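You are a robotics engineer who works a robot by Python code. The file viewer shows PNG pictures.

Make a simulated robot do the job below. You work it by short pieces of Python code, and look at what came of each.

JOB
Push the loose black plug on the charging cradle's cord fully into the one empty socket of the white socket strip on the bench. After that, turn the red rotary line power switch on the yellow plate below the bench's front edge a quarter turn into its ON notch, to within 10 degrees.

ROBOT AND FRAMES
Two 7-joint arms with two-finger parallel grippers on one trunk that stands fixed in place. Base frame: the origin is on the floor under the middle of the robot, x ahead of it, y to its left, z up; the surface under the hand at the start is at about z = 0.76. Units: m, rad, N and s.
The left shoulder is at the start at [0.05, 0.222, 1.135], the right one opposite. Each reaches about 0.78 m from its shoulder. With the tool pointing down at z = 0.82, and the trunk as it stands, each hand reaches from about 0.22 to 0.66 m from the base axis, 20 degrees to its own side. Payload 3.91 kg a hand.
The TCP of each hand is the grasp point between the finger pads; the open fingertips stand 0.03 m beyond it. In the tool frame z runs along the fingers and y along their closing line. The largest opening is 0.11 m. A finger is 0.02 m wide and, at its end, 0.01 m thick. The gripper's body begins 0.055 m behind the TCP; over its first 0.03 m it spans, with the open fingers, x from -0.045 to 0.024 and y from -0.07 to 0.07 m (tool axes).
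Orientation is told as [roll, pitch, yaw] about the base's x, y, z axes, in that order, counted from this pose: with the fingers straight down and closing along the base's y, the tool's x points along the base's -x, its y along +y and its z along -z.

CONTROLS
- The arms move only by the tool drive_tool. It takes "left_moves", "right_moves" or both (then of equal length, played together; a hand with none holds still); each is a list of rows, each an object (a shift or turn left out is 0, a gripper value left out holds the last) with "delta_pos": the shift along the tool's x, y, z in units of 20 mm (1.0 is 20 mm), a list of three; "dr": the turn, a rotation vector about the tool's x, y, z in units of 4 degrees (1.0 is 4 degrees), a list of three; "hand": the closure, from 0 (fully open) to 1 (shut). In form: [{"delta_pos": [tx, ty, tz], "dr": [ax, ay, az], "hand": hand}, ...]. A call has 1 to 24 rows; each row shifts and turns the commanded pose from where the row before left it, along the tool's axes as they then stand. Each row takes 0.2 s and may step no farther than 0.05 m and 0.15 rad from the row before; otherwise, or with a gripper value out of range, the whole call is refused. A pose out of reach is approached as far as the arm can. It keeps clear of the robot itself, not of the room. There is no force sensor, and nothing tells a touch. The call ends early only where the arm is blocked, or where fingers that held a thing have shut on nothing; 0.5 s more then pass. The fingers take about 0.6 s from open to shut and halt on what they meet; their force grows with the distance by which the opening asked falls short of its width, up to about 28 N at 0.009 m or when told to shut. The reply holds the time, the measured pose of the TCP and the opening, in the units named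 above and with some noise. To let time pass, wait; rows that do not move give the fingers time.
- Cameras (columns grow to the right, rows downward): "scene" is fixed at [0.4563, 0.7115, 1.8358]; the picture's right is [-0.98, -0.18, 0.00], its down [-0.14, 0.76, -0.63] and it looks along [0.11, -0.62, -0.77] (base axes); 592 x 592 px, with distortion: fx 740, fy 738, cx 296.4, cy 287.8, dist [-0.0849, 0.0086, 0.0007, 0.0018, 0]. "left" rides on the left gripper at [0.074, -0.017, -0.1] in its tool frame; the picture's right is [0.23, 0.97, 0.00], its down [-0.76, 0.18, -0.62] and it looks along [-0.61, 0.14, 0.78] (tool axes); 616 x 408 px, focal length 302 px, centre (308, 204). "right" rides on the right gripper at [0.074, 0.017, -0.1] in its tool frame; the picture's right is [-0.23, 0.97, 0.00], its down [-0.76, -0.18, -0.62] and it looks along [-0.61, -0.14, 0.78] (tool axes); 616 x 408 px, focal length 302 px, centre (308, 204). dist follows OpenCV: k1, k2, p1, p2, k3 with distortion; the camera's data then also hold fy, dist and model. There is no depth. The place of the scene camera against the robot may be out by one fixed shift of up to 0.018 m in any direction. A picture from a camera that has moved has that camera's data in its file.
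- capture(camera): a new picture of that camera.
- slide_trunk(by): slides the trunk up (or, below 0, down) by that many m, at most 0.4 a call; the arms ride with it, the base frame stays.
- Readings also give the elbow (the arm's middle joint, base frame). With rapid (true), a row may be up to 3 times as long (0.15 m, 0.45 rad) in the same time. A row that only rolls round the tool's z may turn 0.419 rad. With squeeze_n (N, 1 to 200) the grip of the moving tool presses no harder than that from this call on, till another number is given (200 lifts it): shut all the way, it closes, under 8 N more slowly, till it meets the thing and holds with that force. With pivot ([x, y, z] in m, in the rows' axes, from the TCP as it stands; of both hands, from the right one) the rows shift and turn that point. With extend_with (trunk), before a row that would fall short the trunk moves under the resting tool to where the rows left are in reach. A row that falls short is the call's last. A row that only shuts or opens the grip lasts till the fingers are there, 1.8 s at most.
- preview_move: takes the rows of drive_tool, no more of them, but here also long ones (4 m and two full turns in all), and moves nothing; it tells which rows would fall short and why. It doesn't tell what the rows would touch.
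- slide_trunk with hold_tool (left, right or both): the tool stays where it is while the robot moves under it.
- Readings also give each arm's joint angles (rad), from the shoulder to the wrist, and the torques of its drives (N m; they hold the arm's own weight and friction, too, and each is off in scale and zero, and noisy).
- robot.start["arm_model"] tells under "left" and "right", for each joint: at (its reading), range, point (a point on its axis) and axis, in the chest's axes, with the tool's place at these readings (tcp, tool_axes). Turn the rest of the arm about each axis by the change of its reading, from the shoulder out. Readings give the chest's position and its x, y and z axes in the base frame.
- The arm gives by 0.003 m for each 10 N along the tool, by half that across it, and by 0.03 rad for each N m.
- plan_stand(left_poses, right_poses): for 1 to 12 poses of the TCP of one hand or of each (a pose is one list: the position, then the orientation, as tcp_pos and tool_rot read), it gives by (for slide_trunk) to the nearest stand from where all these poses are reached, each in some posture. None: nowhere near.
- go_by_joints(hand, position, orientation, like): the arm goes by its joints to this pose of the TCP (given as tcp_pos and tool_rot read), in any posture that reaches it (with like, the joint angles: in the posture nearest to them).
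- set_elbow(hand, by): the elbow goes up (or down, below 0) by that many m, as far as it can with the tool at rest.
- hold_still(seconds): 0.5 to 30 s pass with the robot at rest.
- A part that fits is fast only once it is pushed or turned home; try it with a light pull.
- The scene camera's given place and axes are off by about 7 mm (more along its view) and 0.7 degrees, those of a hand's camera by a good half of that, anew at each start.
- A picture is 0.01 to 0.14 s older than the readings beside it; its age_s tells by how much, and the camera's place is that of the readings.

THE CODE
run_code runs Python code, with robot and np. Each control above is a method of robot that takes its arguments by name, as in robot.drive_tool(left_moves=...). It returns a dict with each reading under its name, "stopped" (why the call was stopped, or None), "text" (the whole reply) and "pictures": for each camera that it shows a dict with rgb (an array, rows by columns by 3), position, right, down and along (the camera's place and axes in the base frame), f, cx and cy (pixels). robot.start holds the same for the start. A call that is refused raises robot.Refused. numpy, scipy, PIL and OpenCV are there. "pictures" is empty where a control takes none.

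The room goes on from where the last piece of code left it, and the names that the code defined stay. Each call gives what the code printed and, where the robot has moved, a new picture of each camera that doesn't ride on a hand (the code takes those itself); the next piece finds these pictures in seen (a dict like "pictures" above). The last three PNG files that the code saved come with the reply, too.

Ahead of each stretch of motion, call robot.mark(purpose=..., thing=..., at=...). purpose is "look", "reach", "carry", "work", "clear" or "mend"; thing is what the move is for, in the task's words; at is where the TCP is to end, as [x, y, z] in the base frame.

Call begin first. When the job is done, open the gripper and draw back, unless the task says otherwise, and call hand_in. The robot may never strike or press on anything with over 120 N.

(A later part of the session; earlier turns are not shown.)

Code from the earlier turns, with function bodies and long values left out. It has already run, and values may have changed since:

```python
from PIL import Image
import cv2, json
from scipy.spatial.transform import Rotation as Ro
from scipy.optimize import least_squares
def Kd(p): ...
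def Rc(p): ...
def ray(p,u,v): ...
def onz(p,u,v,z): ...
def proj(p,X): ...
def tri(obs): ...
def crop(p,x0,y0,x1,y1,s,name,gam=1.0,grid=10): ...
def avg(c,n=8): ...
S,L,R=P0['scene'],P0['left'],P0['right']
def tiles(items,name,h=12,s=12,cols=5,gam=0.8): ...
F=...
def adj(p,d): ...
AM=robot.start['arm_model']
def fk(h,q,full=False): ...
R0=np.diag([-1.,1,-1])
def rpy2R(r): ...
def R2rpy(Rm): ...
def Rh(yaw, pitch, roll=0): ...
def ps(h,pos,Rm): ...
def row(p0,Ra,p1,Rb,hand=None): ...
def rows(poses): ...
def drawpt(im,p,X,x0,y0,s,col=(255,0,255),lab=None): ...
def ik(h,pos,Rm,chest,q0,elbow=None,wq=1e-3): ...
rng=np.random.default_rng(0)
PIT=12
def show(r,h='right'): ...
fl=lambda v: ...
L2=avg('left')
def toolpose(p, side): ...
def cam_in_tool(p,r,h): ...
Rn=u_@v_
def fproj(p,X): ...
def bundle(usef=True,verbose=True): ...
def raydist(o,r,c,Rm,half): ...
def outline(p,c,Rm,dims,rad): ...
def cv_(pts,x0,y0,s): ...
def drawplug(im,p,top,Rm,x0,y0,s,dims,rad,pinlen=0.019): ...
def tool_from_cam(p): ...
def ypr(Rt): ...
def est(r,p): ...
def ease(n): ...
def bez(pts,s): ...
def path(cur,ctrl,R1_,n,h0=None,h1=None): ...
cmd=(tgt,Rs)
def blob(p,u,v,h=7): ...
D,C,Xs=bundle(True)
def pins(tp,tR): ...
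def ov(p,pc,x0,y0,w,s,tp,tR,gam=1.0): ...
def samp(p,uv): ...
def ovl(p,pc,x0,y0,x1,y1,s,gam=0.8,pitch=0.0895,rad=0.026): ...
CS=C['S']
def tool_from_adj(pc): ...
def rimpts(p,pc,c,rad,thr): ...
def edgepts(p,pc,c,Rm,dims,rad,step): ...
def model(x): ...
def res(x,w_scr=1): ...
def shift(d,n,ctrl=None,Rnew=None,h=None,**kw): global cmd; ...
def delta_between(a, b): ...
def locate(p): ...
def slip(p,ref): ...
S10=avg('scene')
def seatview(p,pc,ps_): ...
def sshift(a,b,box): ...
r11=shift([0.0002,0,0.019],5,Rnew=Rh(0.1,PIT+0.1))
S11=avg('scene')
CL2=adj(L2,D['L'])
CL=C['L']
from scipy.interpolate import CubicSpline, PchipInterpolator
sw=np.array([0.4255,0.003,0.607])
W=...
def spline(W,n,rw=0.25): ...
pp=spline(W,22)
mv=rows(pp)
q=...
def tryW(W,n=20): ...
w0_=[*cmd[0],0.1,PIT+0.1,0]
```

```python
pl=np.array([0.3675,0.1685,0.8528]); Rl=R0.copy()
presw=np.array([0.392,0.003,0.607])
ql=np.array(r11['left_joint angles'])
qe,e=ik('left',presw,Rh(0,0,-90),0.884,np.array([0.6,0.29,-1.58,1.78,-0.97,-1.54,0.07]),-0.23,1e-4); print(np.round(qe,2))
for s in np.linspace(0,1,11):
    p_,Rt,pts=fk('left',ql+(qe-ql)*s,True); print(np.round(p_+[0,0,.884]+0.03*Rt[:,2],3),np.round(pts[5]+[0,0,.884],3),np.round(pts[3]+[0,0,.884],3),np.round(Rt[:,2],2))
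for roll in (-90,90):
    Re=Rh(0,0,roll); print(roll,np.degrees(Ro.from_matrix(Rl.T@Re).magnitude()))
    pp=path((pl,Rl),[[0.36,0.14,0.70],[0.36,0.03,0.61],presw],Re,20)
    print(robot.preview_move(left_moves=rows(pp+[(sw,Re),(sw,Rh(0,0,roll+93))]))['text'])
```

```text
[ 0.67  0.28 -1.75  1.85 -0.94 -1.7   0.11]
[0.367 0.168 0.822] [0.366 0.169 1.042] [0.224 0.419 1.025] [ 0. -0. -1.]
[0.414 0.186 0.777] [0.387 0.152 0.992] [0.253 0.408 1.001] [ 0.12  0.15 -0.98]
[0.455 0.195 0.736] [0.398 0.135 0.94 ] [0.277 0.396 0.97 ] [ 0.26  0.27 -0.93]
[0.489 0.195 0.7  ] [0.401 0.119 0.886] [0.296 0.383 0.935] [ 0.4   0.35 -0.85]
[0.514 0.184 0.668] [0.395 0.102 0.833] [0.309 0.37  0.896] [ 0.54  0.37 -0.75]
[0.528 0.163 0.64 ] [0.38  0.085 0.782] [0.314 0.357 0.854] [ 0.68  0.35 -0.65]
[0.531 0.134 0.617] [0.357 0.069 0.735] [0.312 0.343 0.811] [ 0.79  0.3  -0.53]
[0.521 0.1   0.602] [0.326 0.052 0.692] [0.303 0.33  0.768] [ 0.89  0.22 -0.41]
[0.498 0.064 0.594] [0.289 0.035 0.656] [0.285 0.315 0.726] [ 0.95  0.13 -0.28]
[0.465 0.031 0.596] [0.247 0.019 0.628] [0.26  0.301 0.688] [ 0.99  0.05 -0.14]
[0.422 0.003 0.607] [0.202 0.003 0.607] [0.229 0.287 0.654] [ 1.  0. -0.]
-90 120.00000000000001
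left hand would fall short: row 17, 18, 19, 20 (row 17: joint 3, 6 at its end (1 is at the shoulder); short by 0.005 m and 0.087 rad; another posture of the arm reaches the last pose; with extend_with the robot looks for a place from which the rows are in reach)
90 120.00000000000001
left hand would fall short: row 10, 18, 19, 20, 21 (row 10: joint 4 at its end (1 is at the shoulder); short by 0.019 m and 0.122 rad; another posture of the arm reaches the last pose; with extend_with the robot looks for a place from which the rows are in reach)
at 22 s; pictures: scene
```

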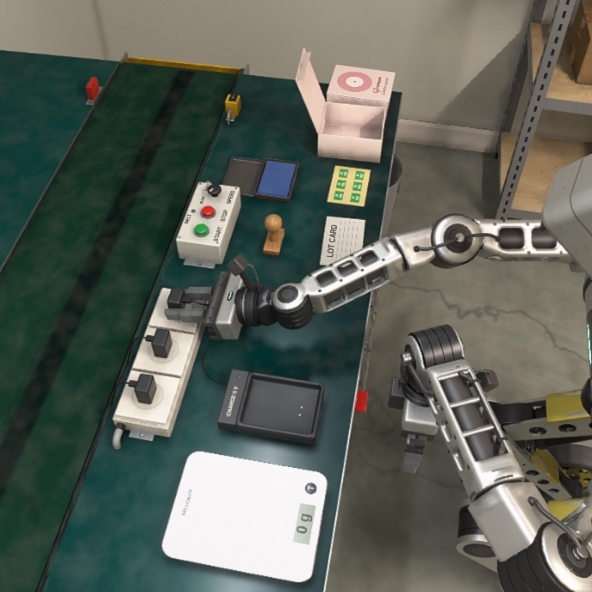

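```python
qe,e=ik('left',presw,Rh(0,0,90),0.884,np.array([0.6,0.29,-1.58,1.78,2.17,1.54,0.07]),-0.24,1e-4); print(np.round(qe,2),e)
for s in np.linspace(0,1,11):
    p_,Rt,pts=fk('left',ql+(qe-ql)*s,True); print(np.round(p_+[0,0,.884]+0.03*Rt[:,2],3),np.round(pts[5]+[0,0,.884],3),np.round(pts[3]+[0,0,.884],3),ypr(Rt))
def emul(h,pp,q):
    Q=[]
    for p_ in pp:
        q,e=ik(h,p_[0],p_[1],0.884,q); Q.append(q)
    return np.array(Q)
cands={
'A':[[*pl,-90,90,90],[0.365,0.10,0.77,-60,55,90],[0.365,0.04,0.68,-40,20,90],[0.375,0.01,0.62,-18,0,90],[*presw,0,0,90]],
'B':[[*pl,-90,90,90],[0.365,0.10,0.79,-70,45,90],[0.365,0.04,0.70,-50,0,90],[0.375,0.01,0.63,-22,-5,90],[*presw,0,0,90]],
'C':[[*pl,-30,90,-210],[0.365,0.13,0.75,-30,65,-175],[0.365,0.07,0.66,-30,35,-135],[0.375,0.02,0.615,-15,10,-105],[*presw,0,0,-90]],
'D':[[*pl,0,90,-180],[0.365,0.16,0.72,0,75,-160],[0.365,0.11,0.62,0,45,-130],[0.375,0.04,0.605,0,15,-103],[*presw,0,0,-90]],
}
for k,Wc in cands.items():
    pp=spline(np.array(Wc,float),22); ro=Wc[-1][5]
    Q=emul('left',pp,ql); print(k,np.round(Q[-1],2),np.round(np.abs(np.diff(Q,axis=0)).max(0),2))
    print('  ',robot.preview_move(left_moves=rows(pp+[(sw,Rh(0,0,ro)),(sw,Rh(0,0,ro+93))]))['text'][:200])
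```

```text
[ 0.61  0.29 -1.68  1.85  2.15  1.65  0.07] 3.079635696887682e-09
[0.367 0.168 0.822] [0.366 0.169 1.042] [0.224 0.419 1.025] [-28.98  89.88 151.  ]
[0.383 0.091 0.781] [0.387 0.152 0.992] [0.253 0.408 0.999] [-93.59  73.79  93.24]
[0.391 0.017 0.754] [0.398 0.135 0.939] [0.278 0.396 0.968] [-93.43  57.29  97.66]
[ 0.398 -0.048  0.741] [0.401 0.118 0.885] [0.296 0.384 0.931] [-91.21  40.91 101.08]
[ 0.406 -0.097  0.738] [0.394 0.102 0.832] [0.308 0.371 0.89 ] [-86.63  25.22 103.07]
[ 0.42  -0.127  0.739] [0.379 0.085 0.781] [0.313 0.358 0.846] [-79.18  11.07 103.2 ]
[ 0.437 -0.136  0.735] [0.356 0.068 0.734] [0.309 0.345 0.801] [-68.28  -0.41 101.1 ]
[ 0.454 -0.124  0.722] [0.325 0.052 0.692] [0.297 0.331 0.757] [-53.77  -7.82  96.92]
[ 0.463 -0.094  0.694] [0.288 0.035 0.656] [0.277 0.317 0.715] [-36.51 -10.03  92.03]
[ 0.454 -0.049  0.654] [0.247 0.019 0.628] [0.249 0.303 0.677] [-18.21  -6.95  88.94]
[0.422 0.003 0.607] [0.202 0.003 0.607] [0.214 0.289 0.644] [-0. -0. 90.]
A [ 0.05  0.19 -1.09  1.85 -1.38 -1.12  3.  ] [0.3  0.14 0.19 0.12 0.38 0.14 0.26]
   left hand would fall short: row 18, 19, 20, 21, 22, 23, 24 (row 18: the arm would meet the robot's body; short by 0.008 m and 0.087 rad; another posture of the arm reaches the last pose; with extend_w
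B [-0.52 -0.4  -0.47  1.85  0.83  0.3   0.19] [0.52 0.28 0.37 0.09 1.01 0.2  1.02]
   left hand would fall short: row 17, 18, 19, 20, 21, 22, 23, 24 (row 17: the arm would meet the robot's body; short by 0.014 m and 0.105 rad; another posture of the arm reaches the last pose; with exte
C [ 1.09  0.11 -2.18  1.85 -0.5  -2.01  0.46] [0.12 0.12 0.05 0.1  0.24 0.17 0.08]
   every row is in reach
D [ 1.48 -0.27 -2.57  1.83  0.2  -2.01  1.06] [0.07 0.11 0.05 0.09 0.21 0.11 0.09]
   every row is in reach
at 22 s; pictures: scene
```

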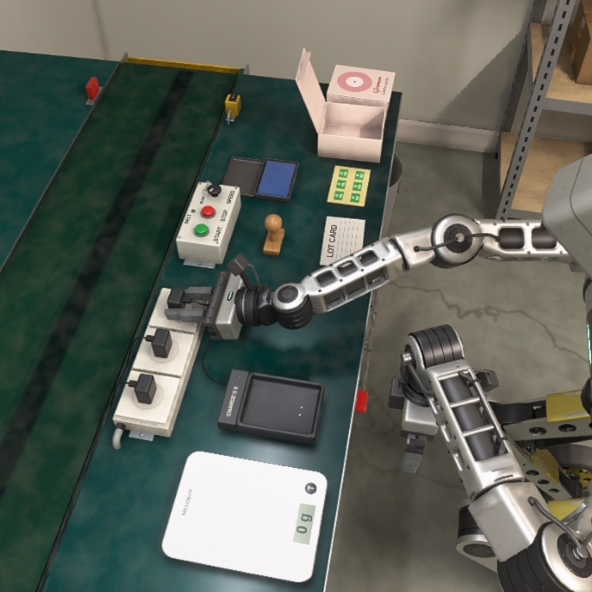

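```python
e=np.array([0.665,-0.035,0.885])
robot.mark(purpose='clear',thing='black plug',at=fl(e))
pp=path(cmd,[cmd[0]+[-0.008,0,0.045],e+[0.04,0.015,0],e],Rh(0,PIT+2),8)
r12=robot.drive_tool(right_moves=[{'hand':0.42}]+rows(pp)); show(r12); cmd=pp[-1][:2]
R12=avg('right'); S12=avg('scene'); C12=locate(R12)
print(sshift(S10,S12,(165,290,182,304)))
Image.fromarray(R12['rgb'].astype(np.uint8)).resize((1232,816),Image.LANCZOS).save('r.png')
Image.fromarray(seatview(R12,C12,S12)).save('a.png')
```

```text
stopped None t 24.8
  right_tcp_pos [0.6649, -0.0348, 0.8841]
  right_tool_rot [-0.003, 1.334, 3.141]
  right_gripper_width 0.0643
  right_joint angles [2.047, 0.182, -2.122, 1.415, -2.513, 0.963, 1.808]
  right_joint torques [8.54, 0.83, 4.61, -4.16, -0.61, 0.08, 0.04]
  right_elbow [0.3189, -0.2617, 1.0085]
  chest position [0.0005, 0.0001, 0.8846]
n 144 cost 41.1 [ 0.0005  0.0007  0.      0.0001 -0.0025  0.0008] tip-hole mm [-106.13  -26.93   42.72]
(0.04999999999999982, 0.0, 0.9965419769287109)
at 25 s; pictures: scene, r.png, a.png
```

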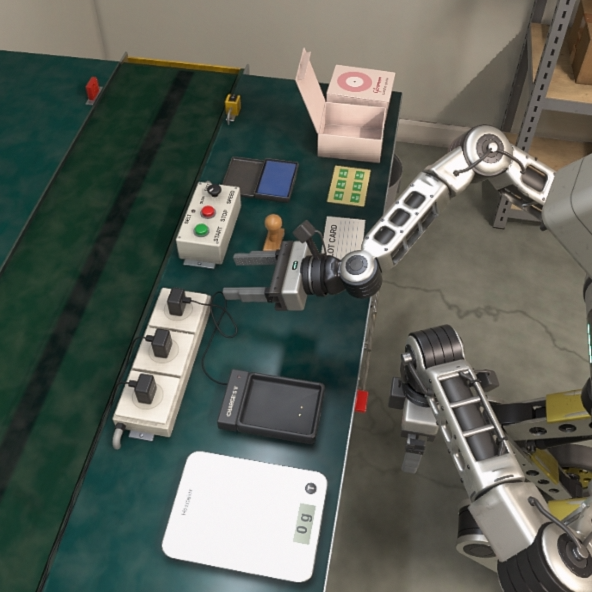

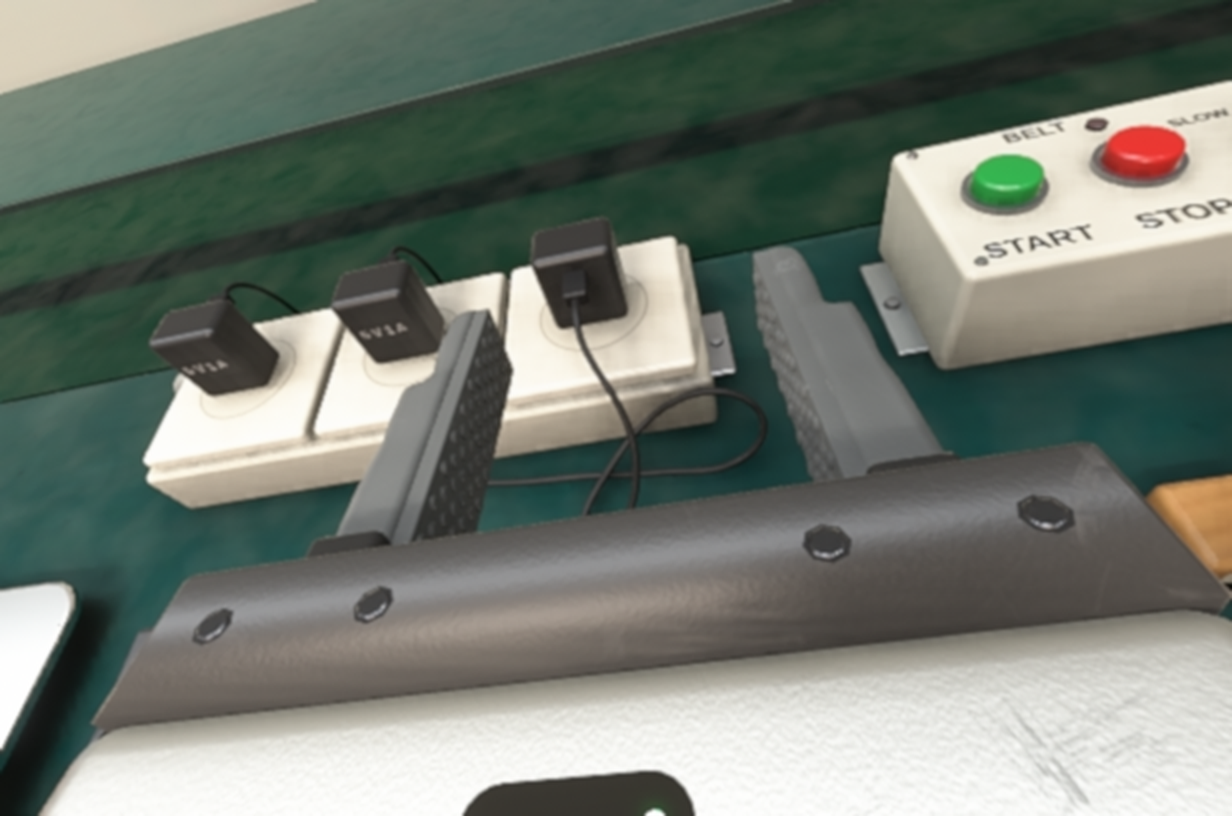

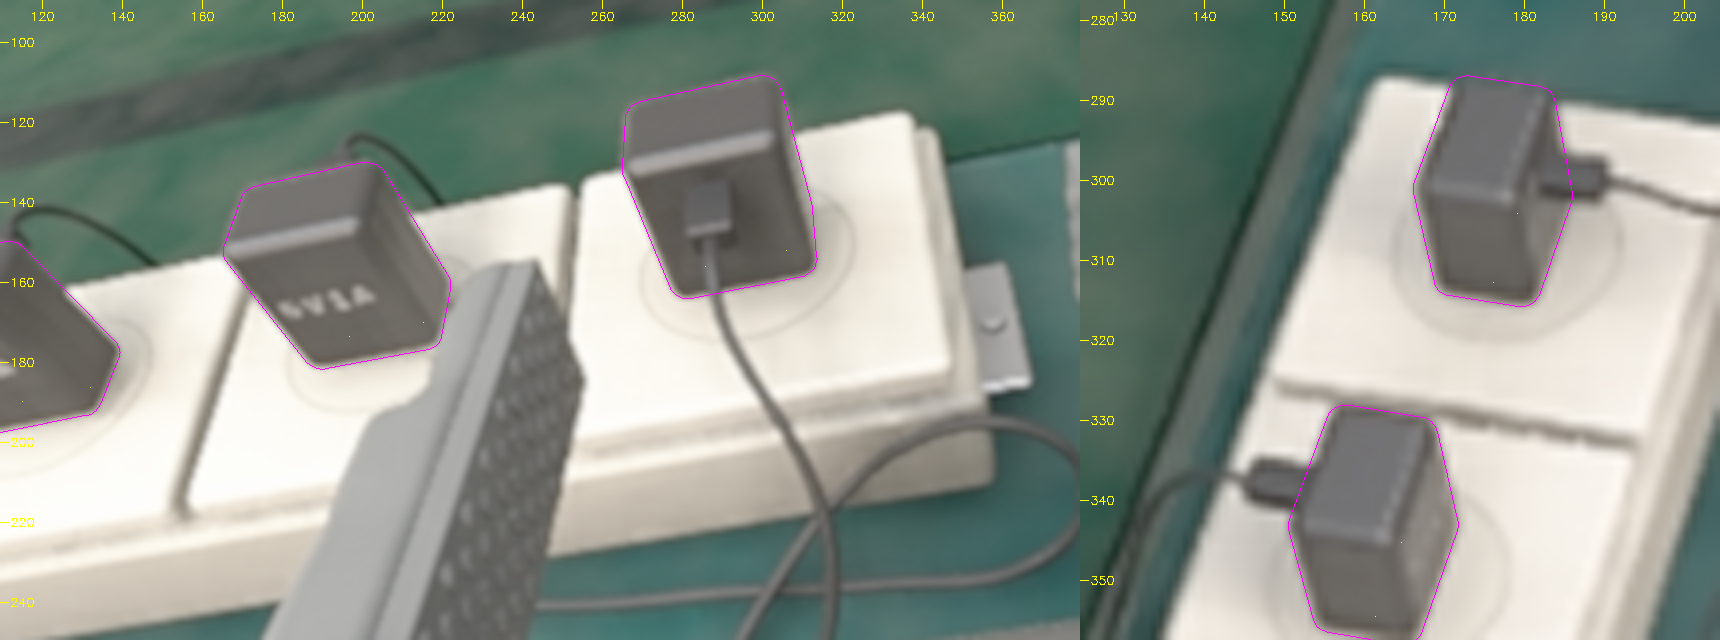

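```python
presw=np.array([0.397,0.003,0.607])
cands={
'C':[[*pl,-30,90,-210],[0.365,0.13,0.75,-30,65,-175],[0.365,0.07,0.66,-30,35,-135],[0.375,0.02,0.615,-15,10,-105],[*presw,0,0,-90]],
'E':[[*pl,-50,90,-230],[0.365,0.115,0.76,-45,62,-190],[0.368,0.055,0.67,-35,28,-140],[0.38,0.014,0.618,-16,6,-105],[*presw,0,0,-90]],
'F':[[*pl,-55,90,-235],[0.365,0.11,0.765,-50,58,-190],[0.368,0.048,0.675,-38,23,-140],[0.38,0.012,0.62,-17,3,-105],[*presw,0,0,-90]],
'G':[[*pl,-65,90,-245],[0.365,0.10,0.77,-58,55,-195],[0.368,0.04,0.68,-40,20,-140],[0.38,0.01,0.62,-18,0,-105],[*presw,0,0,-90]],
}
hp=np.array([[a,b,c] for a in(-.045,.024) for b in(-.07,.07) for c in(-.055,-.1)]+[[a,b,.03] for a in(-.01,.01) for b in(-.04,.04)]+[[.1,b,c] for b in(-.04,.01) for c in(-.085,-.13)])
for k,Wc in cands.items():
    pp=spline(np.array(Wc,float),22); mv=rows(pp)
    Q=emul('left',pp,ql); print(k,np.round(Q[-1],2),np.round(fk('left',Q[-1],True)[2][3],3),'maxq4',Q[:,3].max().round(2),'maxx',max((p_+hp@R_.T)[:,0].max() for p_,R_ in pp).round(3),'step',round(max(np.linalg.norm(m['dr'])*np.radians(4) for m in mv),3))
    print('  ',robot.preview_move(left_moves=rows(pp+[(sw,Rh(0,0,-90)),(sw,Rh(0,0,3))]))['text'][:200])
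```

```text
C [ 1.12  0.1  -2.21  1.84 -0.46 -2.01  0.5 ] [ 0.312  0.235 -0.141] maxq4 2.51 maxx 0.427 step 0.159
   every row is in reach
E [ 1.04  0.15 -2.12  1.84 -0.57 -1.96  0.4 ] [ 0.3   0.25 -0.16] maxq4 2.51 maxx 0.427 step 0.167
   every row is in reach
F [ 0.92  0.21 -2.    1.84 -0.71 -1.88  0.29] [ 0.28   0.267 -0.185] maxq4 2.51 maxx 0.427 step 0.176
   every row is in reach
G [ 0.81  0.25 -1.88  1.84 -0.82 -1.8   0.2 ] [ 0.258  0.278 -0.206] maxq4 2.49 maxx 0.428 step 0.187
   every row is in reach
at 25 s; pictures: scene
```

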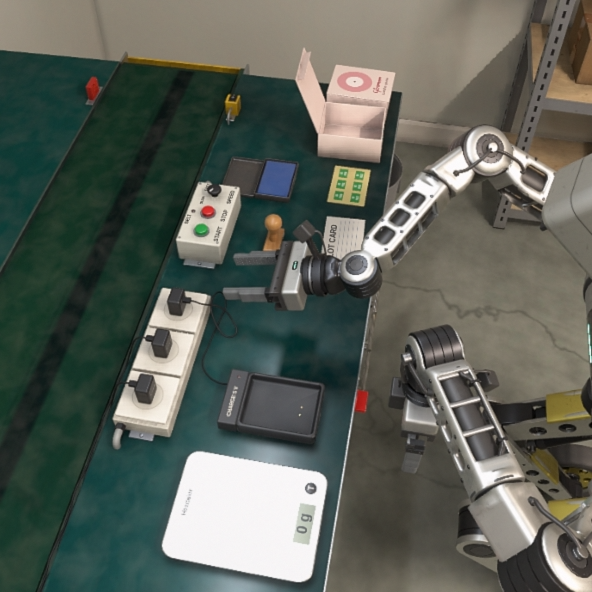

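```python
def spline2(W,n,ramp=2.5):
    W=np.array(W,float); d=np.r_[0,np.cumsum(np.linalg.norm(np.diff(W*[1,1,1,.004,.004,.004],axis=0),axis=1))]
    f=CubicSpline(d/d[-1],W,bc_type='natural'); tt=np.linspace(0,1,300); w=f(tt); Rr_=Ro.from_matrix([Rh(*a[3:]) for a in w])
    ds=np.hypot(np.linalg.norm(np.diff(w[:,:3],axis=0),axis=1)/0.05,(Rr_[:-1].inv()*Rr_[1:]).magnitude()/0.15); s=np.r_[0,np.cumsum(ds)]
    v=np.minimum(1,np.minimum(np.arange(n)+.6,n-np.arange(n)-.4)/ramp); t=np.interp(np.r_[0,np.cumsum(v)]/v.sum(),s/s[-1],tt)
    return [(a[:3],Rh(*a[3:])) for a in f(t)]
Wc=[[*pl,-65,90,-245],[0.370,0.085,0.765,-60,55,-197],[0.372,0.025,0.675,-41,20,-142],[0.382,0.005,0.622,-18,1,-107],[*presw,0,0,-90]]
pp=spline2(Wc,24); pp=[(a,b,min(0.62,0.08*i)) for i,(a,b) in enumerate(pp)]; mv=rows(pp)
Q=emul('left',pp,ql); stp=max(np.linalg.norm(m['dr'])*np.radians(4) for m in mv); mx=max((p_[0]+hp@p_[1].T)[:,0].max() for p_ in pp)
print(np.round(Q[-1],2),Q[:,3].max(),Q[:,5].min(),stp,mx)
tx=robot.preview_move(left_moves=mv)['text']; print(tx)
if tx.startswith('every') and stp<0.15 and mx<0.432:
    robot.mark(purpose='reach',thing='red rotary line power switch',at=fl(sw))
    r13=robot.drive_tool(left_moves=mv); show(r13,'left'); print(ypr(rpy2R(r13['left_tool_rot'])))
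    L13=avg('left'); S13=avg('scene')
    Image.fromarray(L13['rgb'].astype(np.uint8)).resize((1232,816),Image.LANCZOS).save('l.png')
```

```text
[ 0.83  0.25 -1.9   1.84 -0.8  -1.81  0.21] 2.446859535652234 -1.810325068228823 0.1516526550664469 0.4338128453329977
every row is in reach
at 25 s; pictures: scene
```

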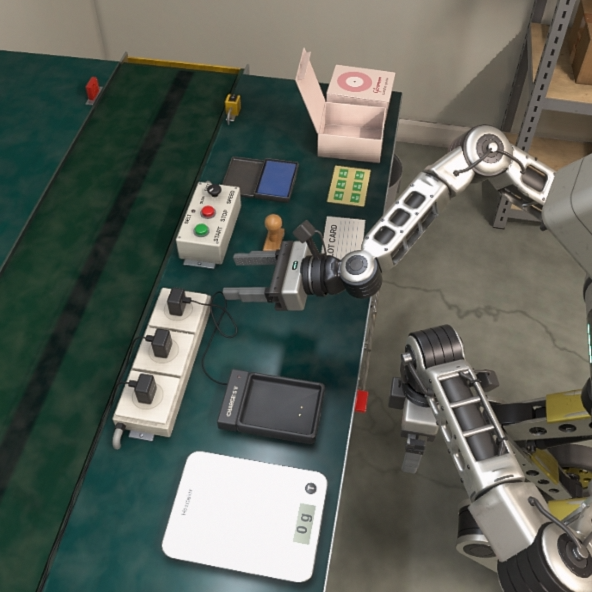

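```python
Wc=[[*pl,-65,90,-245],[0.367,0.085,0.765,-60,55,-197],[0.370,0.025,0.675,-41,20,-142],[0.382,0.005,0.622,-18,1,-107],[*presw,0,0,-90]]
pp=spline2(Wc,24,1.9); pp=[(a,b,min(0.62,0.1*i)) for i,(a,b) in enumerate(pp)]; mv=rows(pp)
stp=max(np.linalg.norm(m['dr'])*np.radians(4) for m in mv); allp=np.vstack([p_[0]+hp@p_[1].T for p_ in pp]); mx=allp[:,0].max()
print(stp,allp[allp[:,0].argmax()])
tx=robot.preview_move(left_moves=mv)['text']; print(tx)
if tx.startswith('every') and stp<0.15 and mx<0.433:
    robot.mark(purpose='reach',thing='red rotary line power switch',at=fl(sw))
    r13=robot.drive_tool(left_moves=mv); show(r13,'left'); print(ypr(rpy2R(r13['left_tool_rot'])))
    L13=avg('left'); S13=avg('scene')
    Image.fromarray(L13['rgb'].astype(np.uint8)).resize((1232,816),Image.LANCZOS).save('l.png')
```

```text
0.14783172387942636 [0.43097247 0.1476043  0.82967924]
every row is in reach
stopped None t 29.9
  left_tcp_pos [0.3963, 0.0025, 0.6066]
  left_tool_rot [1.564, -0.003, -1.571]
  left_gripper_width 0.0411
  left_joint angles [0.812, 0.25, -1.885, 1.84, -0.813, -1.799, 0.204]
  left_joint torques [8.85, -2.31, 4.59, 3.95, -1.25, -0.1, -0.08]
  left_elbow [0.2596, 0.2758, 0.6783]
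  chest position [0.0002, 0.0008, 0.8842]
[ -0.01   0.39 -90.17]
at 30 s; pictures: scene, l.png
```

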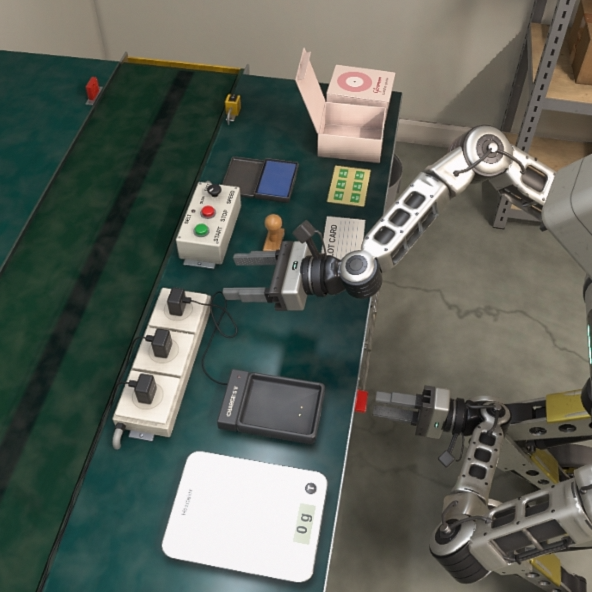

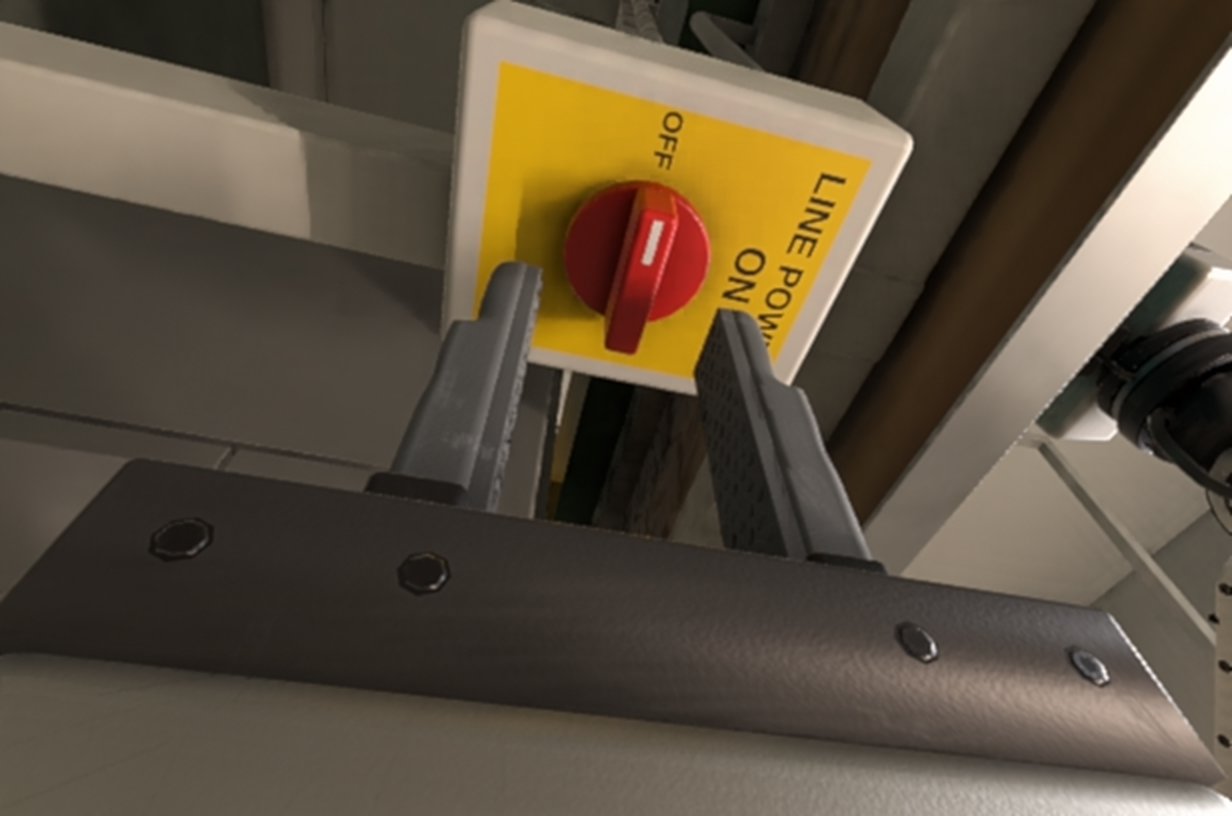

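```python
CL13=adj(L13,D['L'])
print('plate corner',tri([(CL,233.8,57.7),(CL2,197.3,104.5),(CL13,249.7,30.5)]))
print('plate corner2',tri([(CL,224,72),(CL13,435.3,80.3)]))
print('mark',tri([(CL2,162.5,92.2),(CL13,326,121)]))
for uv in [(249.7,30.5),(435.3,80.3),(270,173.3),(345,188.3)]:
    o,d=ray(CL13,*uv); print(np.round(o+d*(0.465-o[0])/d[0],4))
def drawsw(im,pc,x0,y0,s,c,ang=0,xf=0.4405,xd=0.459,xp=0.465,hl=0.021,ht=0.005):
    Rx=Ro.from_euler('x',ang,degrees=True).as_matrix(); t=np.linspace(0,2*np.pi,50)
    def pl_(X,col): cv2.polylines(im,[((fproj(pc,np.array(X)@Rx.T+[0,c[0],c[1]])-[x0,y0]+.5)*s).astype(np.int32)],True,col,1)
    pl_([[xf,hl,ht],[xf,-hl,ht],[xf,-hl,-ht],[xf,hl,-ht]],(0,255,255))
    pl_(np.c_[0*t+xd,hl*np.cos(t),hl*np.sin(t)],(0,255,0)); pl_(np.c_[0*t+xp,hl*np.cos(t),hl*np.sin(t)],(0,0,255)); return im
a=drawsw(crop(L13,255,75,375,195,7,None,0.7),CL13,255,75,7,(0.003,0.607))
tl=np.array(r13['left_tcp_pos']);Rl13=rpy2R(r13['left_tool_rot'])
drawpt(a,CL13,[tl+Rl13@np.array([i*.01,j*.0206,.03]) for i in(-1,1) for j in(-1,1)],255,75,7)
b=drawsw(crop(L2,115,70,185,140,12,None,0.7),CL2,115,70,12,(0.003,0.607))
Image.fromarray(np.hstack([a,b])).save('a.png')
```

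```text
plate corner (array([0.46458653, 0.04322408, 0.56438526]), [array([0.7, 0. ]), array([0.7, 0.6]), array([-0.1,  5.2])])
plate corner2 (array([0.464646  , 0.04495269, 0.66359283]), [array([0.2, 0.1]), array([-0.3,  0.9])])
mark (array([0.43945003, 0.01824154, 0.60934031]), [array([1.2, 0.6]), array([-0.2,  2.7])])
[0.465  0.0454 0.5641]
[0.465  0.0453 0.6637]
[ 0.465  -0.0338  0.5868]
[ 0.465  -0.0336  0.6384]
at 30 s; pictures: a.png
```

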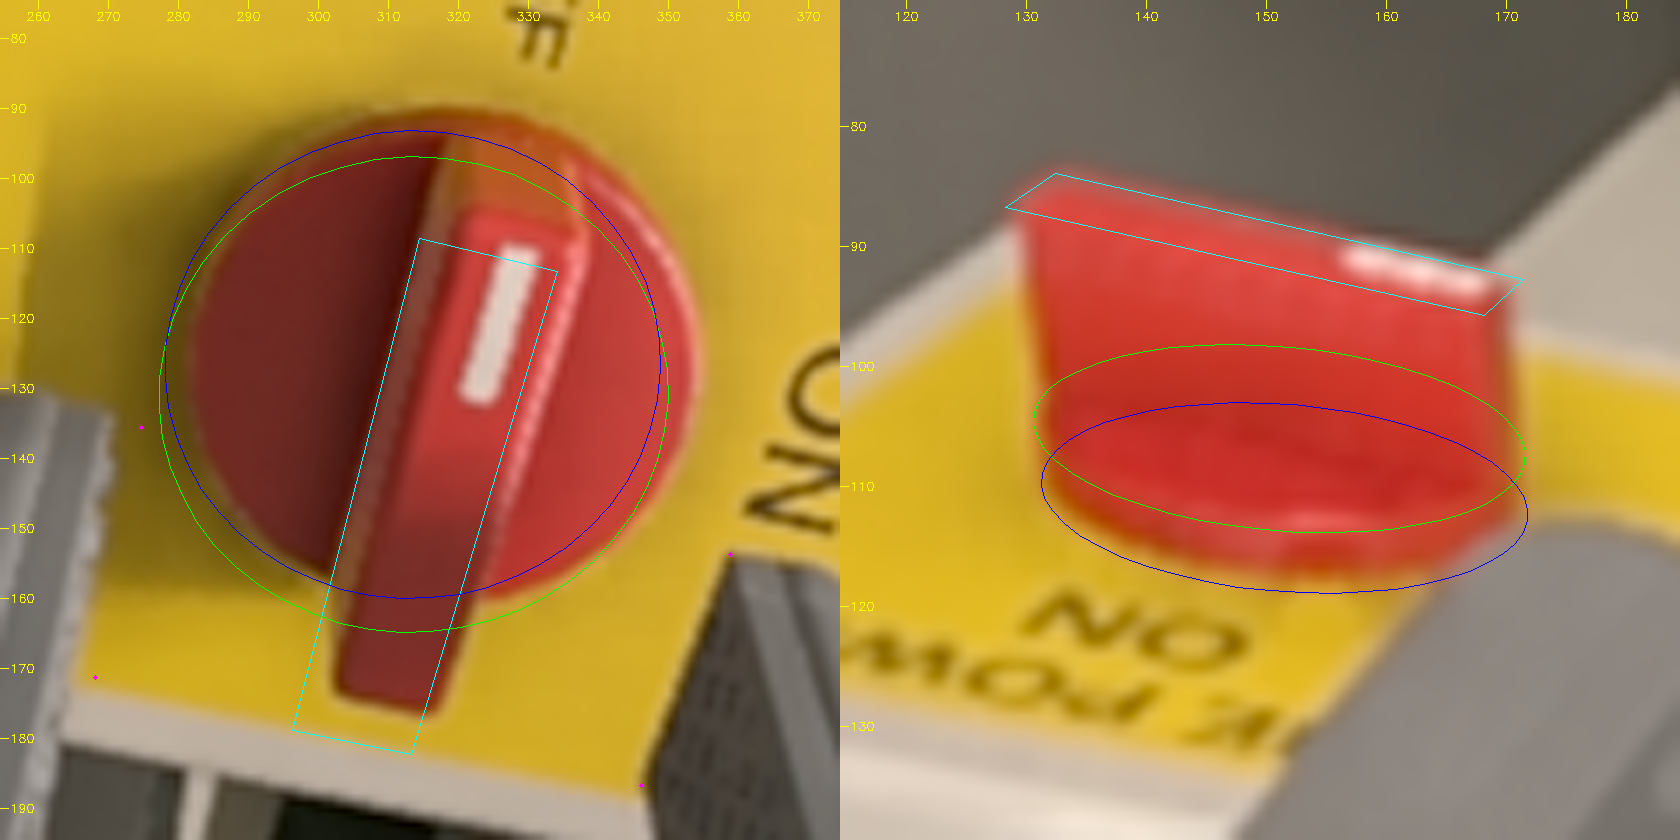

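```python
RnL=Rn*np.array([[-1,1,-1],[1,-1,1],[1,-1,1]])
TL=dict(position=np.array([0.0735,-0.0172,-0.1003]),right=RnL[0],down=RnL[1],along=RnL[2],f=301.5,cx=308.,cy=204.)
fingL=[((0.01,-0.055,0.03),(192.7,116.8)),((-0.01,-0.055,0.03),(192.7,153.5)),((0.01,0.055,0.03),(426.3,167.3)),((-0.01,0.055,0.03),(407.8,197))]
scrL=[(90.3,268.8),(211.3,286.2),(457.8,320.3),(543.8,332.3)]
tiles([('s',L2,*uv) for uv in scrL]+[('f',L2,*uv) for _,uv in fingL],'b.png',h=16,s=10,cols=4,gam=0.6)
VL={'L':L,'L2':L2,'L13':L13}
sp={'pc1':dict(L=(233.8,57.7),L2=(197.3,104.5),L13=(249.7,30.5)),'pc2':dict(L=(224,72),L13=(435.3,80.3)),'pc3':dict(L=(175,59.5),L2=(88.7,121.7)),'mk':dict(L2=(162.4,92.0),L13=(325.9,120.9))}
known=[k for k in F if 'L' in F[k] and 'R' in F[k]]
def f(x):
    d=x[:6]; T=adj(TL,d); r=list(d[:3]/0.003)+list(d[3:]/0.005)
    cs={v:adj(adj(p,d),x[6+6*j:12+6*j]) for j,(v,p) in enumerate(VL.items())}
    for j in range(3): r+=list(x[6+6*j:9+6*j]/0.0006)+list(x[9+6*j:12+6*j]/0.0015)
    for Xf,uv in fingL: r+=list((fproj(T,np.array(Xf))[0]-uv)/np.array([0.6,1.2]))
    for yy,uv in zip([-.045,-.0247,.0247,.045],scrL): r+=list((fproj(T,np.array([0.0232,yy,-0.0644]))[0]-uv)/1.2)
    for k in known: r+=list((fproj(cs['L'],Xs[k])[0]-F[k]['L'])/0.8)
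    X=x[24:].reshape(-1,3)
    for Xk,o in zip(X,sp.values()):
        for v,uv in o.items(): r+=list((fproj(cs[v],Xk)[0]-uv)/0.5)
    r+=[(X[0,0]-X[1,0])/0.0002,(X[0,1]-X[1,1])/0.0002,(X[1,2]-X[2,2])/0.0002]
    return np.array(r)
s=least_squares(f,np.r_[np.zeros(24),0.465,0.044,0.564,0.465,0.044,0.664,0.465,-0.035,0.664,0.44,0.018,0.609],x_scale=1e-3); x=s.x
print(s.cost,np.round(x[:6],4)); print(np.round(x[6:24].reshape(3,6),4)); print(np.round(x[24:].reshape(-1,3),4))
DL=x[:6]; TLa=adj(TL,DL); CL13=adj(adj(L13,DL),x[18:24]); CL2=adj(adj(L2,DL),x[12:18]); XS=x[24:].reshape(-1,3)
def toolL(pc):
    Rt=Rc(pc).T@Rc(TLa); u_,_,v_=np.linalg.svd(Rt); Rt=u_@v_
    return pc['position']-Rt@TLa['position'],Rt
tl,Rl13=toolL(CL13); print('tool',np.round(tl,4),ypr(Rl13))
kc=((XS[1,1]+XS[2,1])/2,XS[3,2]); print('knob',kc)
kw=dict(xf=XS[3,0]+0.0003,xd=XS[0,0]-0.0065,xp=XS[0,0]-0.001,hl=0.0205,ht=0.005)
a=drawsw(crop(L13,255,75,375,195,7,None,0.7),CL13,255,75,7,kc,**kw)
drawpt(a,CL13,[tl+Rl13@np.array([i*.01,j*.0209,.03]) for i in(-1,1) for j in(-1,1)],255,75,7)
b=drawsw(crop(L2,115,70,185,140,12,None,0.7),CL2,115,70,12,kc,**kw)
Image.fromarray(np.hstack([a,b])).save('a.png')
```

```text
20.62602985126781 [-0.0013  0.0001  0.0032 -0.007  -0.0007  0.0028]
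[[-0.0002 -0.0002 -0.0001 -0.0008  0.0004  0.0004]
 [-0.0001  0.     -0.0002 -0.      0.0004  0.    ]
 [-0.     -0.0002  0.     -0.0002 -0.0002  0.0005]]
[[ 0.4643  0.044   0.5659]
 [ 0.4643  0.0439  0.6648]
 [ 0.4633 -0.0336  0.6648]
 [ 0.4392  0.0182  0.6105]]
tool [0.3947 0.0031 0.6066] [  0.1    0.38 -90.05]
knob (np.float64(0.005158170492377188), np.float64(0.6105059765518703))
at 30 s; pictures: b.png, a.png
```

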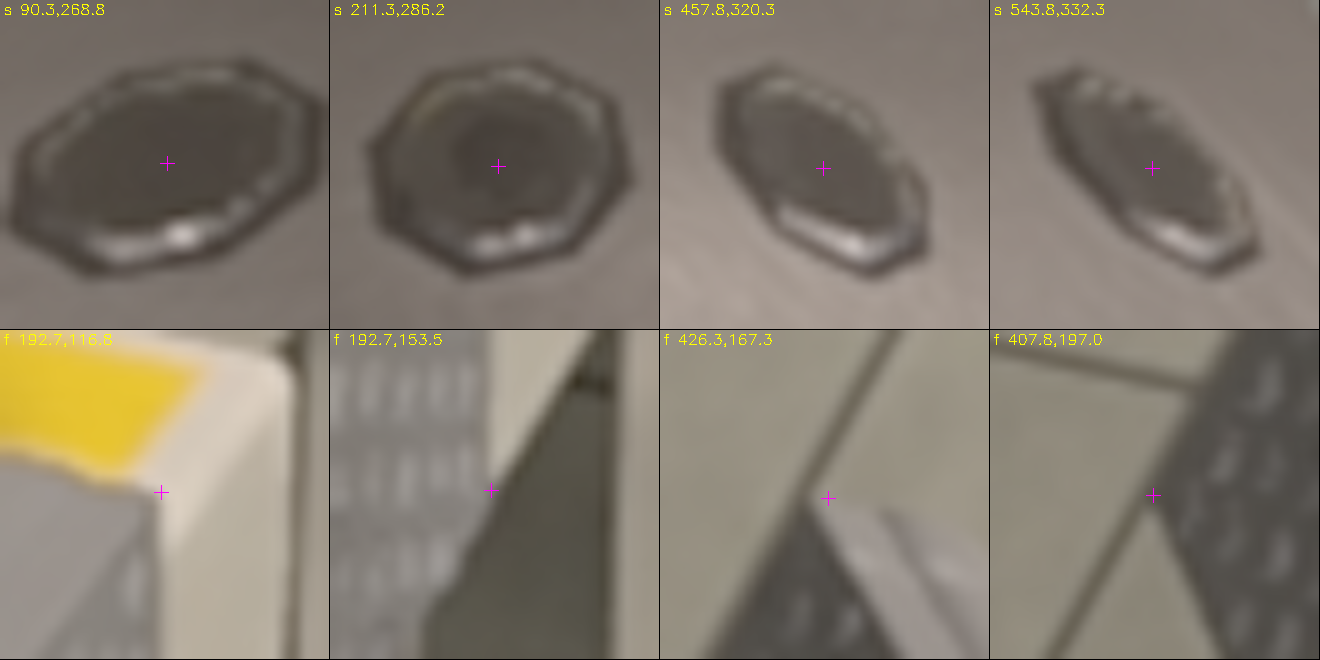

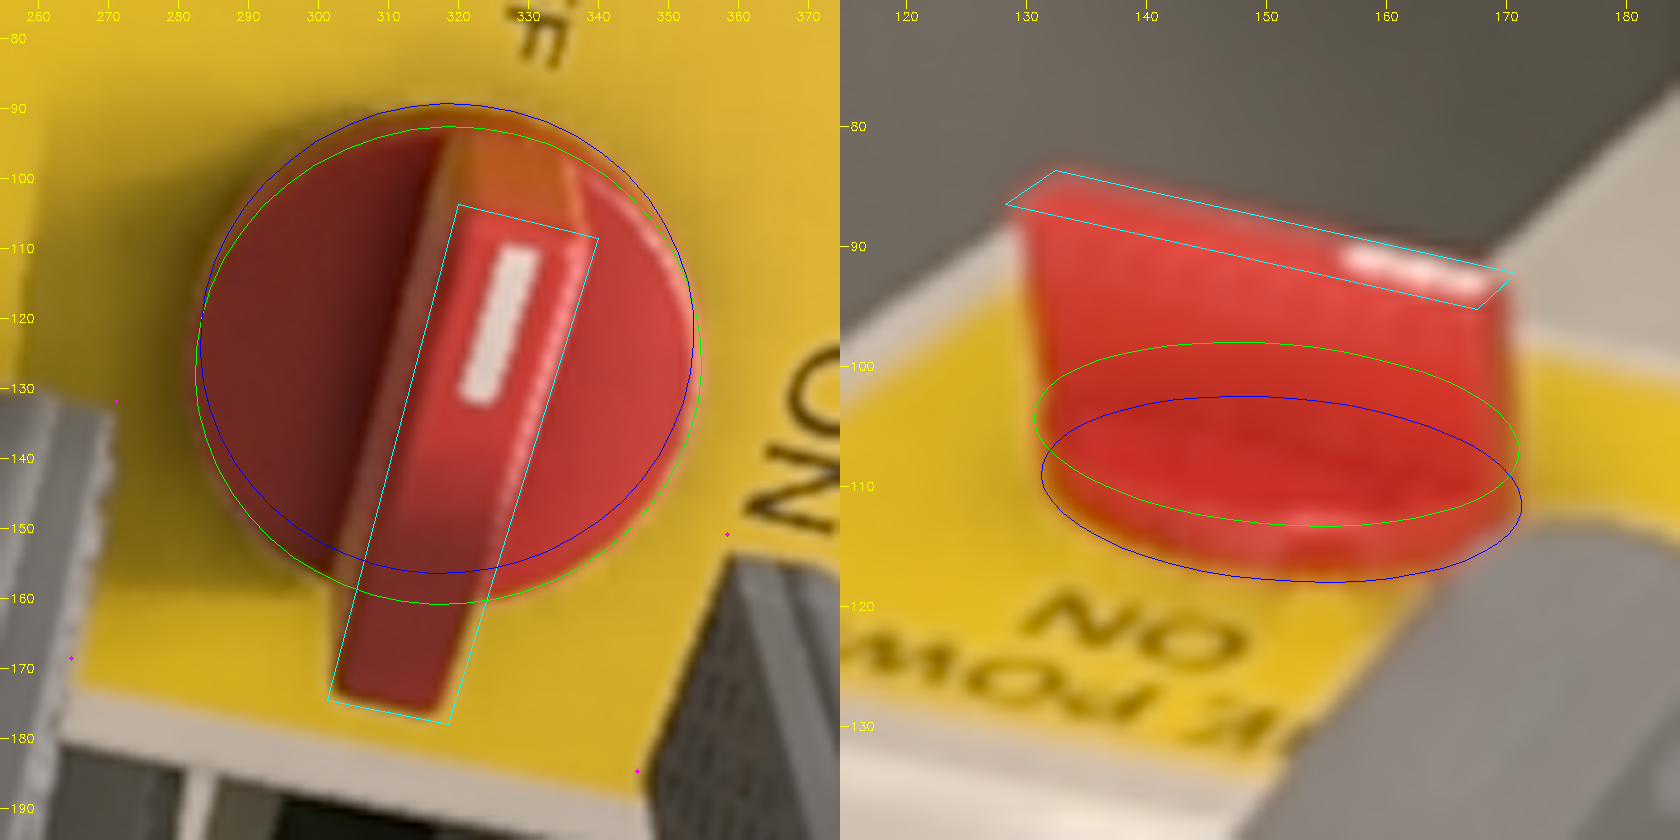

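```python
cl=(presw,Rh(0,0,-90)); e=presw+[0.028,0.0024,0.0036]
pp=path(cl,[presw+[0.01,0.0024,0.0036],e],Rh(0,-0.3,-90),5,0.62,0.72)
robot.mark(purpose='reach',thing='red rotary line power switch',at=fl(e))
r14=robot.drive_tool(left_moves=rows(pp)+[{'hand':1.0}]); show(r14,'left'); print(ypr(rpy2R(r14['left_tool_rot']))); cl=pp[-1][:2]; print(cl[0])
L14=avg('left')
Image.fromarray(L14['rgb'].astype(np.uint8)).resize((1232,816),Image.LANCZOS).save('l.png')
print(robot.preview_move(left_moves=[{'dr':[0,0,23/8]}]*8)['text'])
```

```text
stopped None t 31.6
  left_tcp_pos [0.4238, 0.0043, 0.6107]
  left_tool_rot [1.572, -0.001, -1.57]
  left_gripper_width 0.0099
  left_joint angles [0.82, 0.271, -1.82, 1.798, -0.798, -1.71, 0.204]
  left_joint torques [9.22, -2.42, 5.01, 3.68, -1.27, -0.12, -0.09]
  left_elbow [0.2584, 0.2841, 0.6813]
  chest position [0.0001, 0.0008, 0.884]
[  0.05  -0.07 -90.06]
[0.425  0.0054 0.6106]
every row is in reach
at 32 s; pictures: scene, l.png
```

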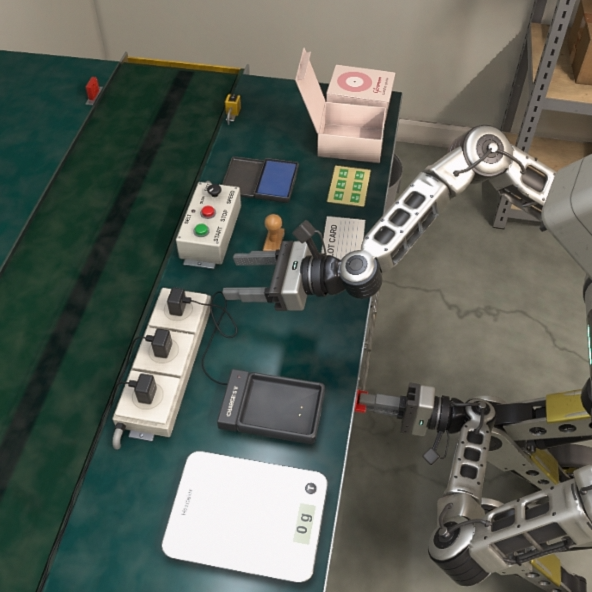

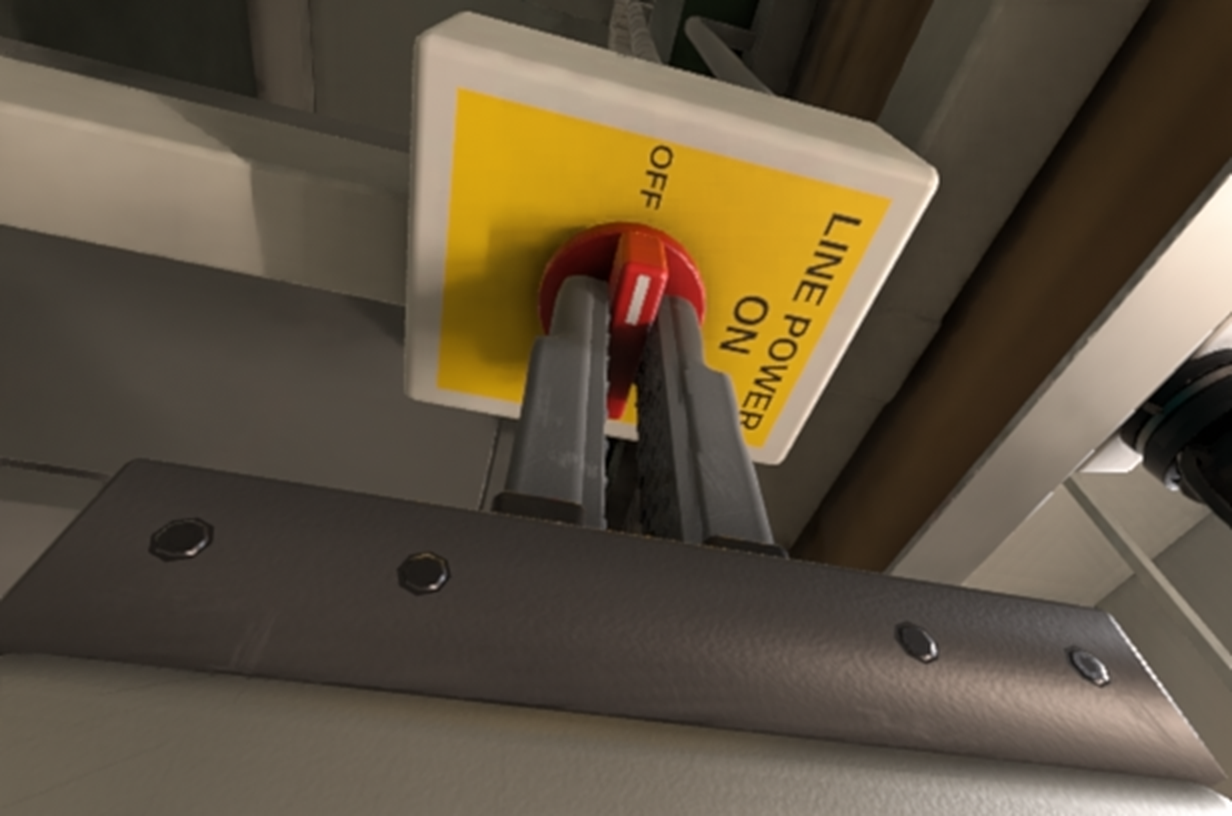

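```python
robot.mark(purpose='work',thing='turn the red rotary line power switch to ON',at=fl(cl[0]))
mv=[{'dr':[0,0,float(a)]} for a in np.diff(ease(10))*90.5/4]
r15=robot.drive_tool(left_moves=mv); show(r15,'left'); print(ypr(rpy2R(r15['left_tool_rot'])))
cl=(cl[0],Rh(0,-0.3,0.5))
L15=avg('left')
Image.fromarray(L15['rgb'].astype(np.uint8)).resize((1232,816),Image.LANCZOS).save('l.png')
```

```text
stopped None t 34.3
  left_tcp_pos [0.4238, 0.0047, 0.6103]
  left_tool_rot [-1.936, 1.57, 1.205]
  left_gripper_width 0.01
  left_joint angles [0.927, 0.239, -1.937, 1.799, -0.7, -1.785, -1.286]
  left_joint torques [11.25, -2.78, 5.8, 3.36, -2.0, -0.45, -0.33]
  left_elbow [0.2808, 0.2737, 0.7033]
  chest position [0.0003, 0.0008, 0.8841]
[-0.03 -0.02  0.04]
at 34 s; pictures: scene, l.png
```

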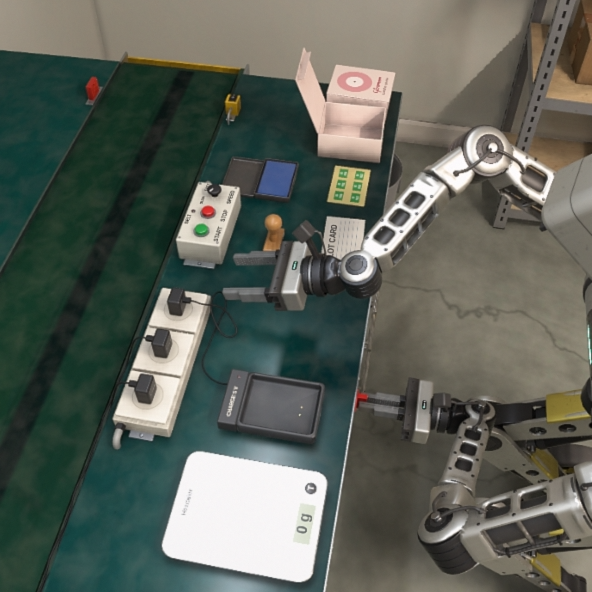

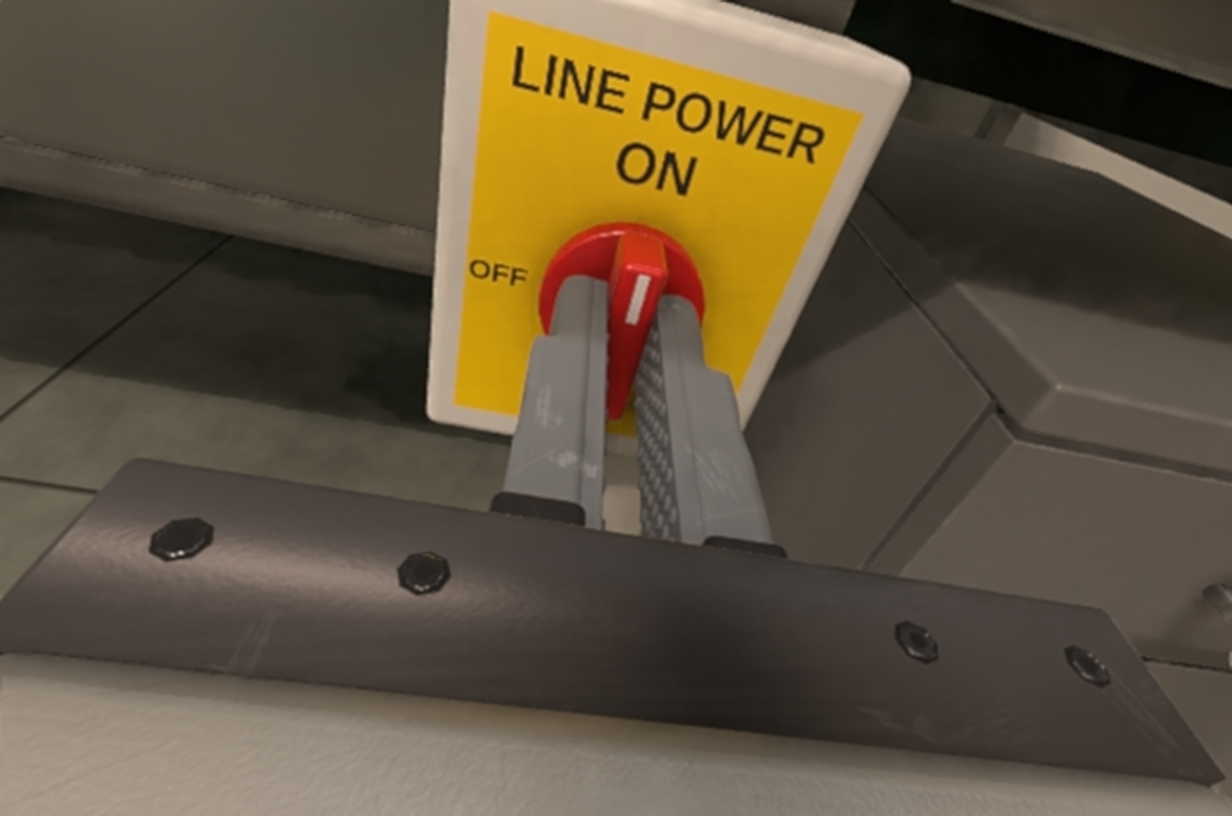

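```python
e=np.array([0.345,0.03,0.615])
pp=path(cl,[cl[0]+[-0.045,0,0],e],Rh(-25,0,0),8,0.45,0.0)
mv=[{'hand':0.45}]+rows(pp)
tx=robot.preview_move(left_moves=mv)['text']; print(tx)
if tx.startswith('every'):
    robot.mark(purpose='clear',thing='red rotary line power switch',at=fl(e))
    r16=robot.drive_tool(left_moves=mv); show(r16,'left')
    L16=avg('left'); S16=avg('scene'); R16=avg('right')
    Image.fromarray(L16['rgb'].astype(np.uint8)).resize((1232,816),Image.LANCZOS).save('l.png')
    pc=adj(L16,DL); yy,zz=np.meshgrid(np.linspace(0.065,-0.055,600),np.linspace(0.68,0.56,600))
    ims=[]
    for xx in (0.4392,0.4643):
        uv=fproj(pc,np.c_[np.full(yy.size,xx),yy.ravel(),zz.ravel()]).reshape(600,600,2).astype(np.float32)
        ims.append(cv2.remap(L16['rgb'].astype(np.uint8),uv[...,0],uv[...,1],cv2.INTER_CUBIC))
    sub=ims[0][250:400,270:330].astype(int); m=(sub[...,2]>110)&(sub[...,1]>110); ys,xs=np.nonzero(m); w,v=np.linalg.eigh(np.cov(xs,ys)); print('mark off vertical (deg)',np.degrees(np.arctan(v[0,1]/v[1,1])),len(xs))
    Image.fromarray(np.hstack(ims)).save('a.png')
    print('plug shift px',sshift(S12,S16,(165,290,182,304)))
    Image.fromarray(np.hstack([crop(S,90,40,410,592,2,None,1,0),crop(S16,90,40,410,592,2,None,1,0)])).save('b.png')
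```

```text
every row is in reach
stopped None t 37.3
  left_tcp_pos [0.3439, 0.0301, 0.6137]
  left_tool_rot [2.164, 1.567, -1.412]
  left_gripper_width 0.1099
  left_joint angles [1.005, 0.518, -2.208, 2.138, -0.99, -1.555, -1.208]
  left_joint torques [7.53, -0.92, 4.3, 3.68, -1.14, -0.28, -0.11]
  left_elbow [0.2688, 0.3557, 0.7324]
  chest position [0.0001, 0.0008, 0.8842]
mark off vertical (deg) -0.7437376684119298 753
plug shift px (0.0, 0.0, 0.9998077154159546)
at 37 s; pictures: scene, l.png, a.png, b.png
```

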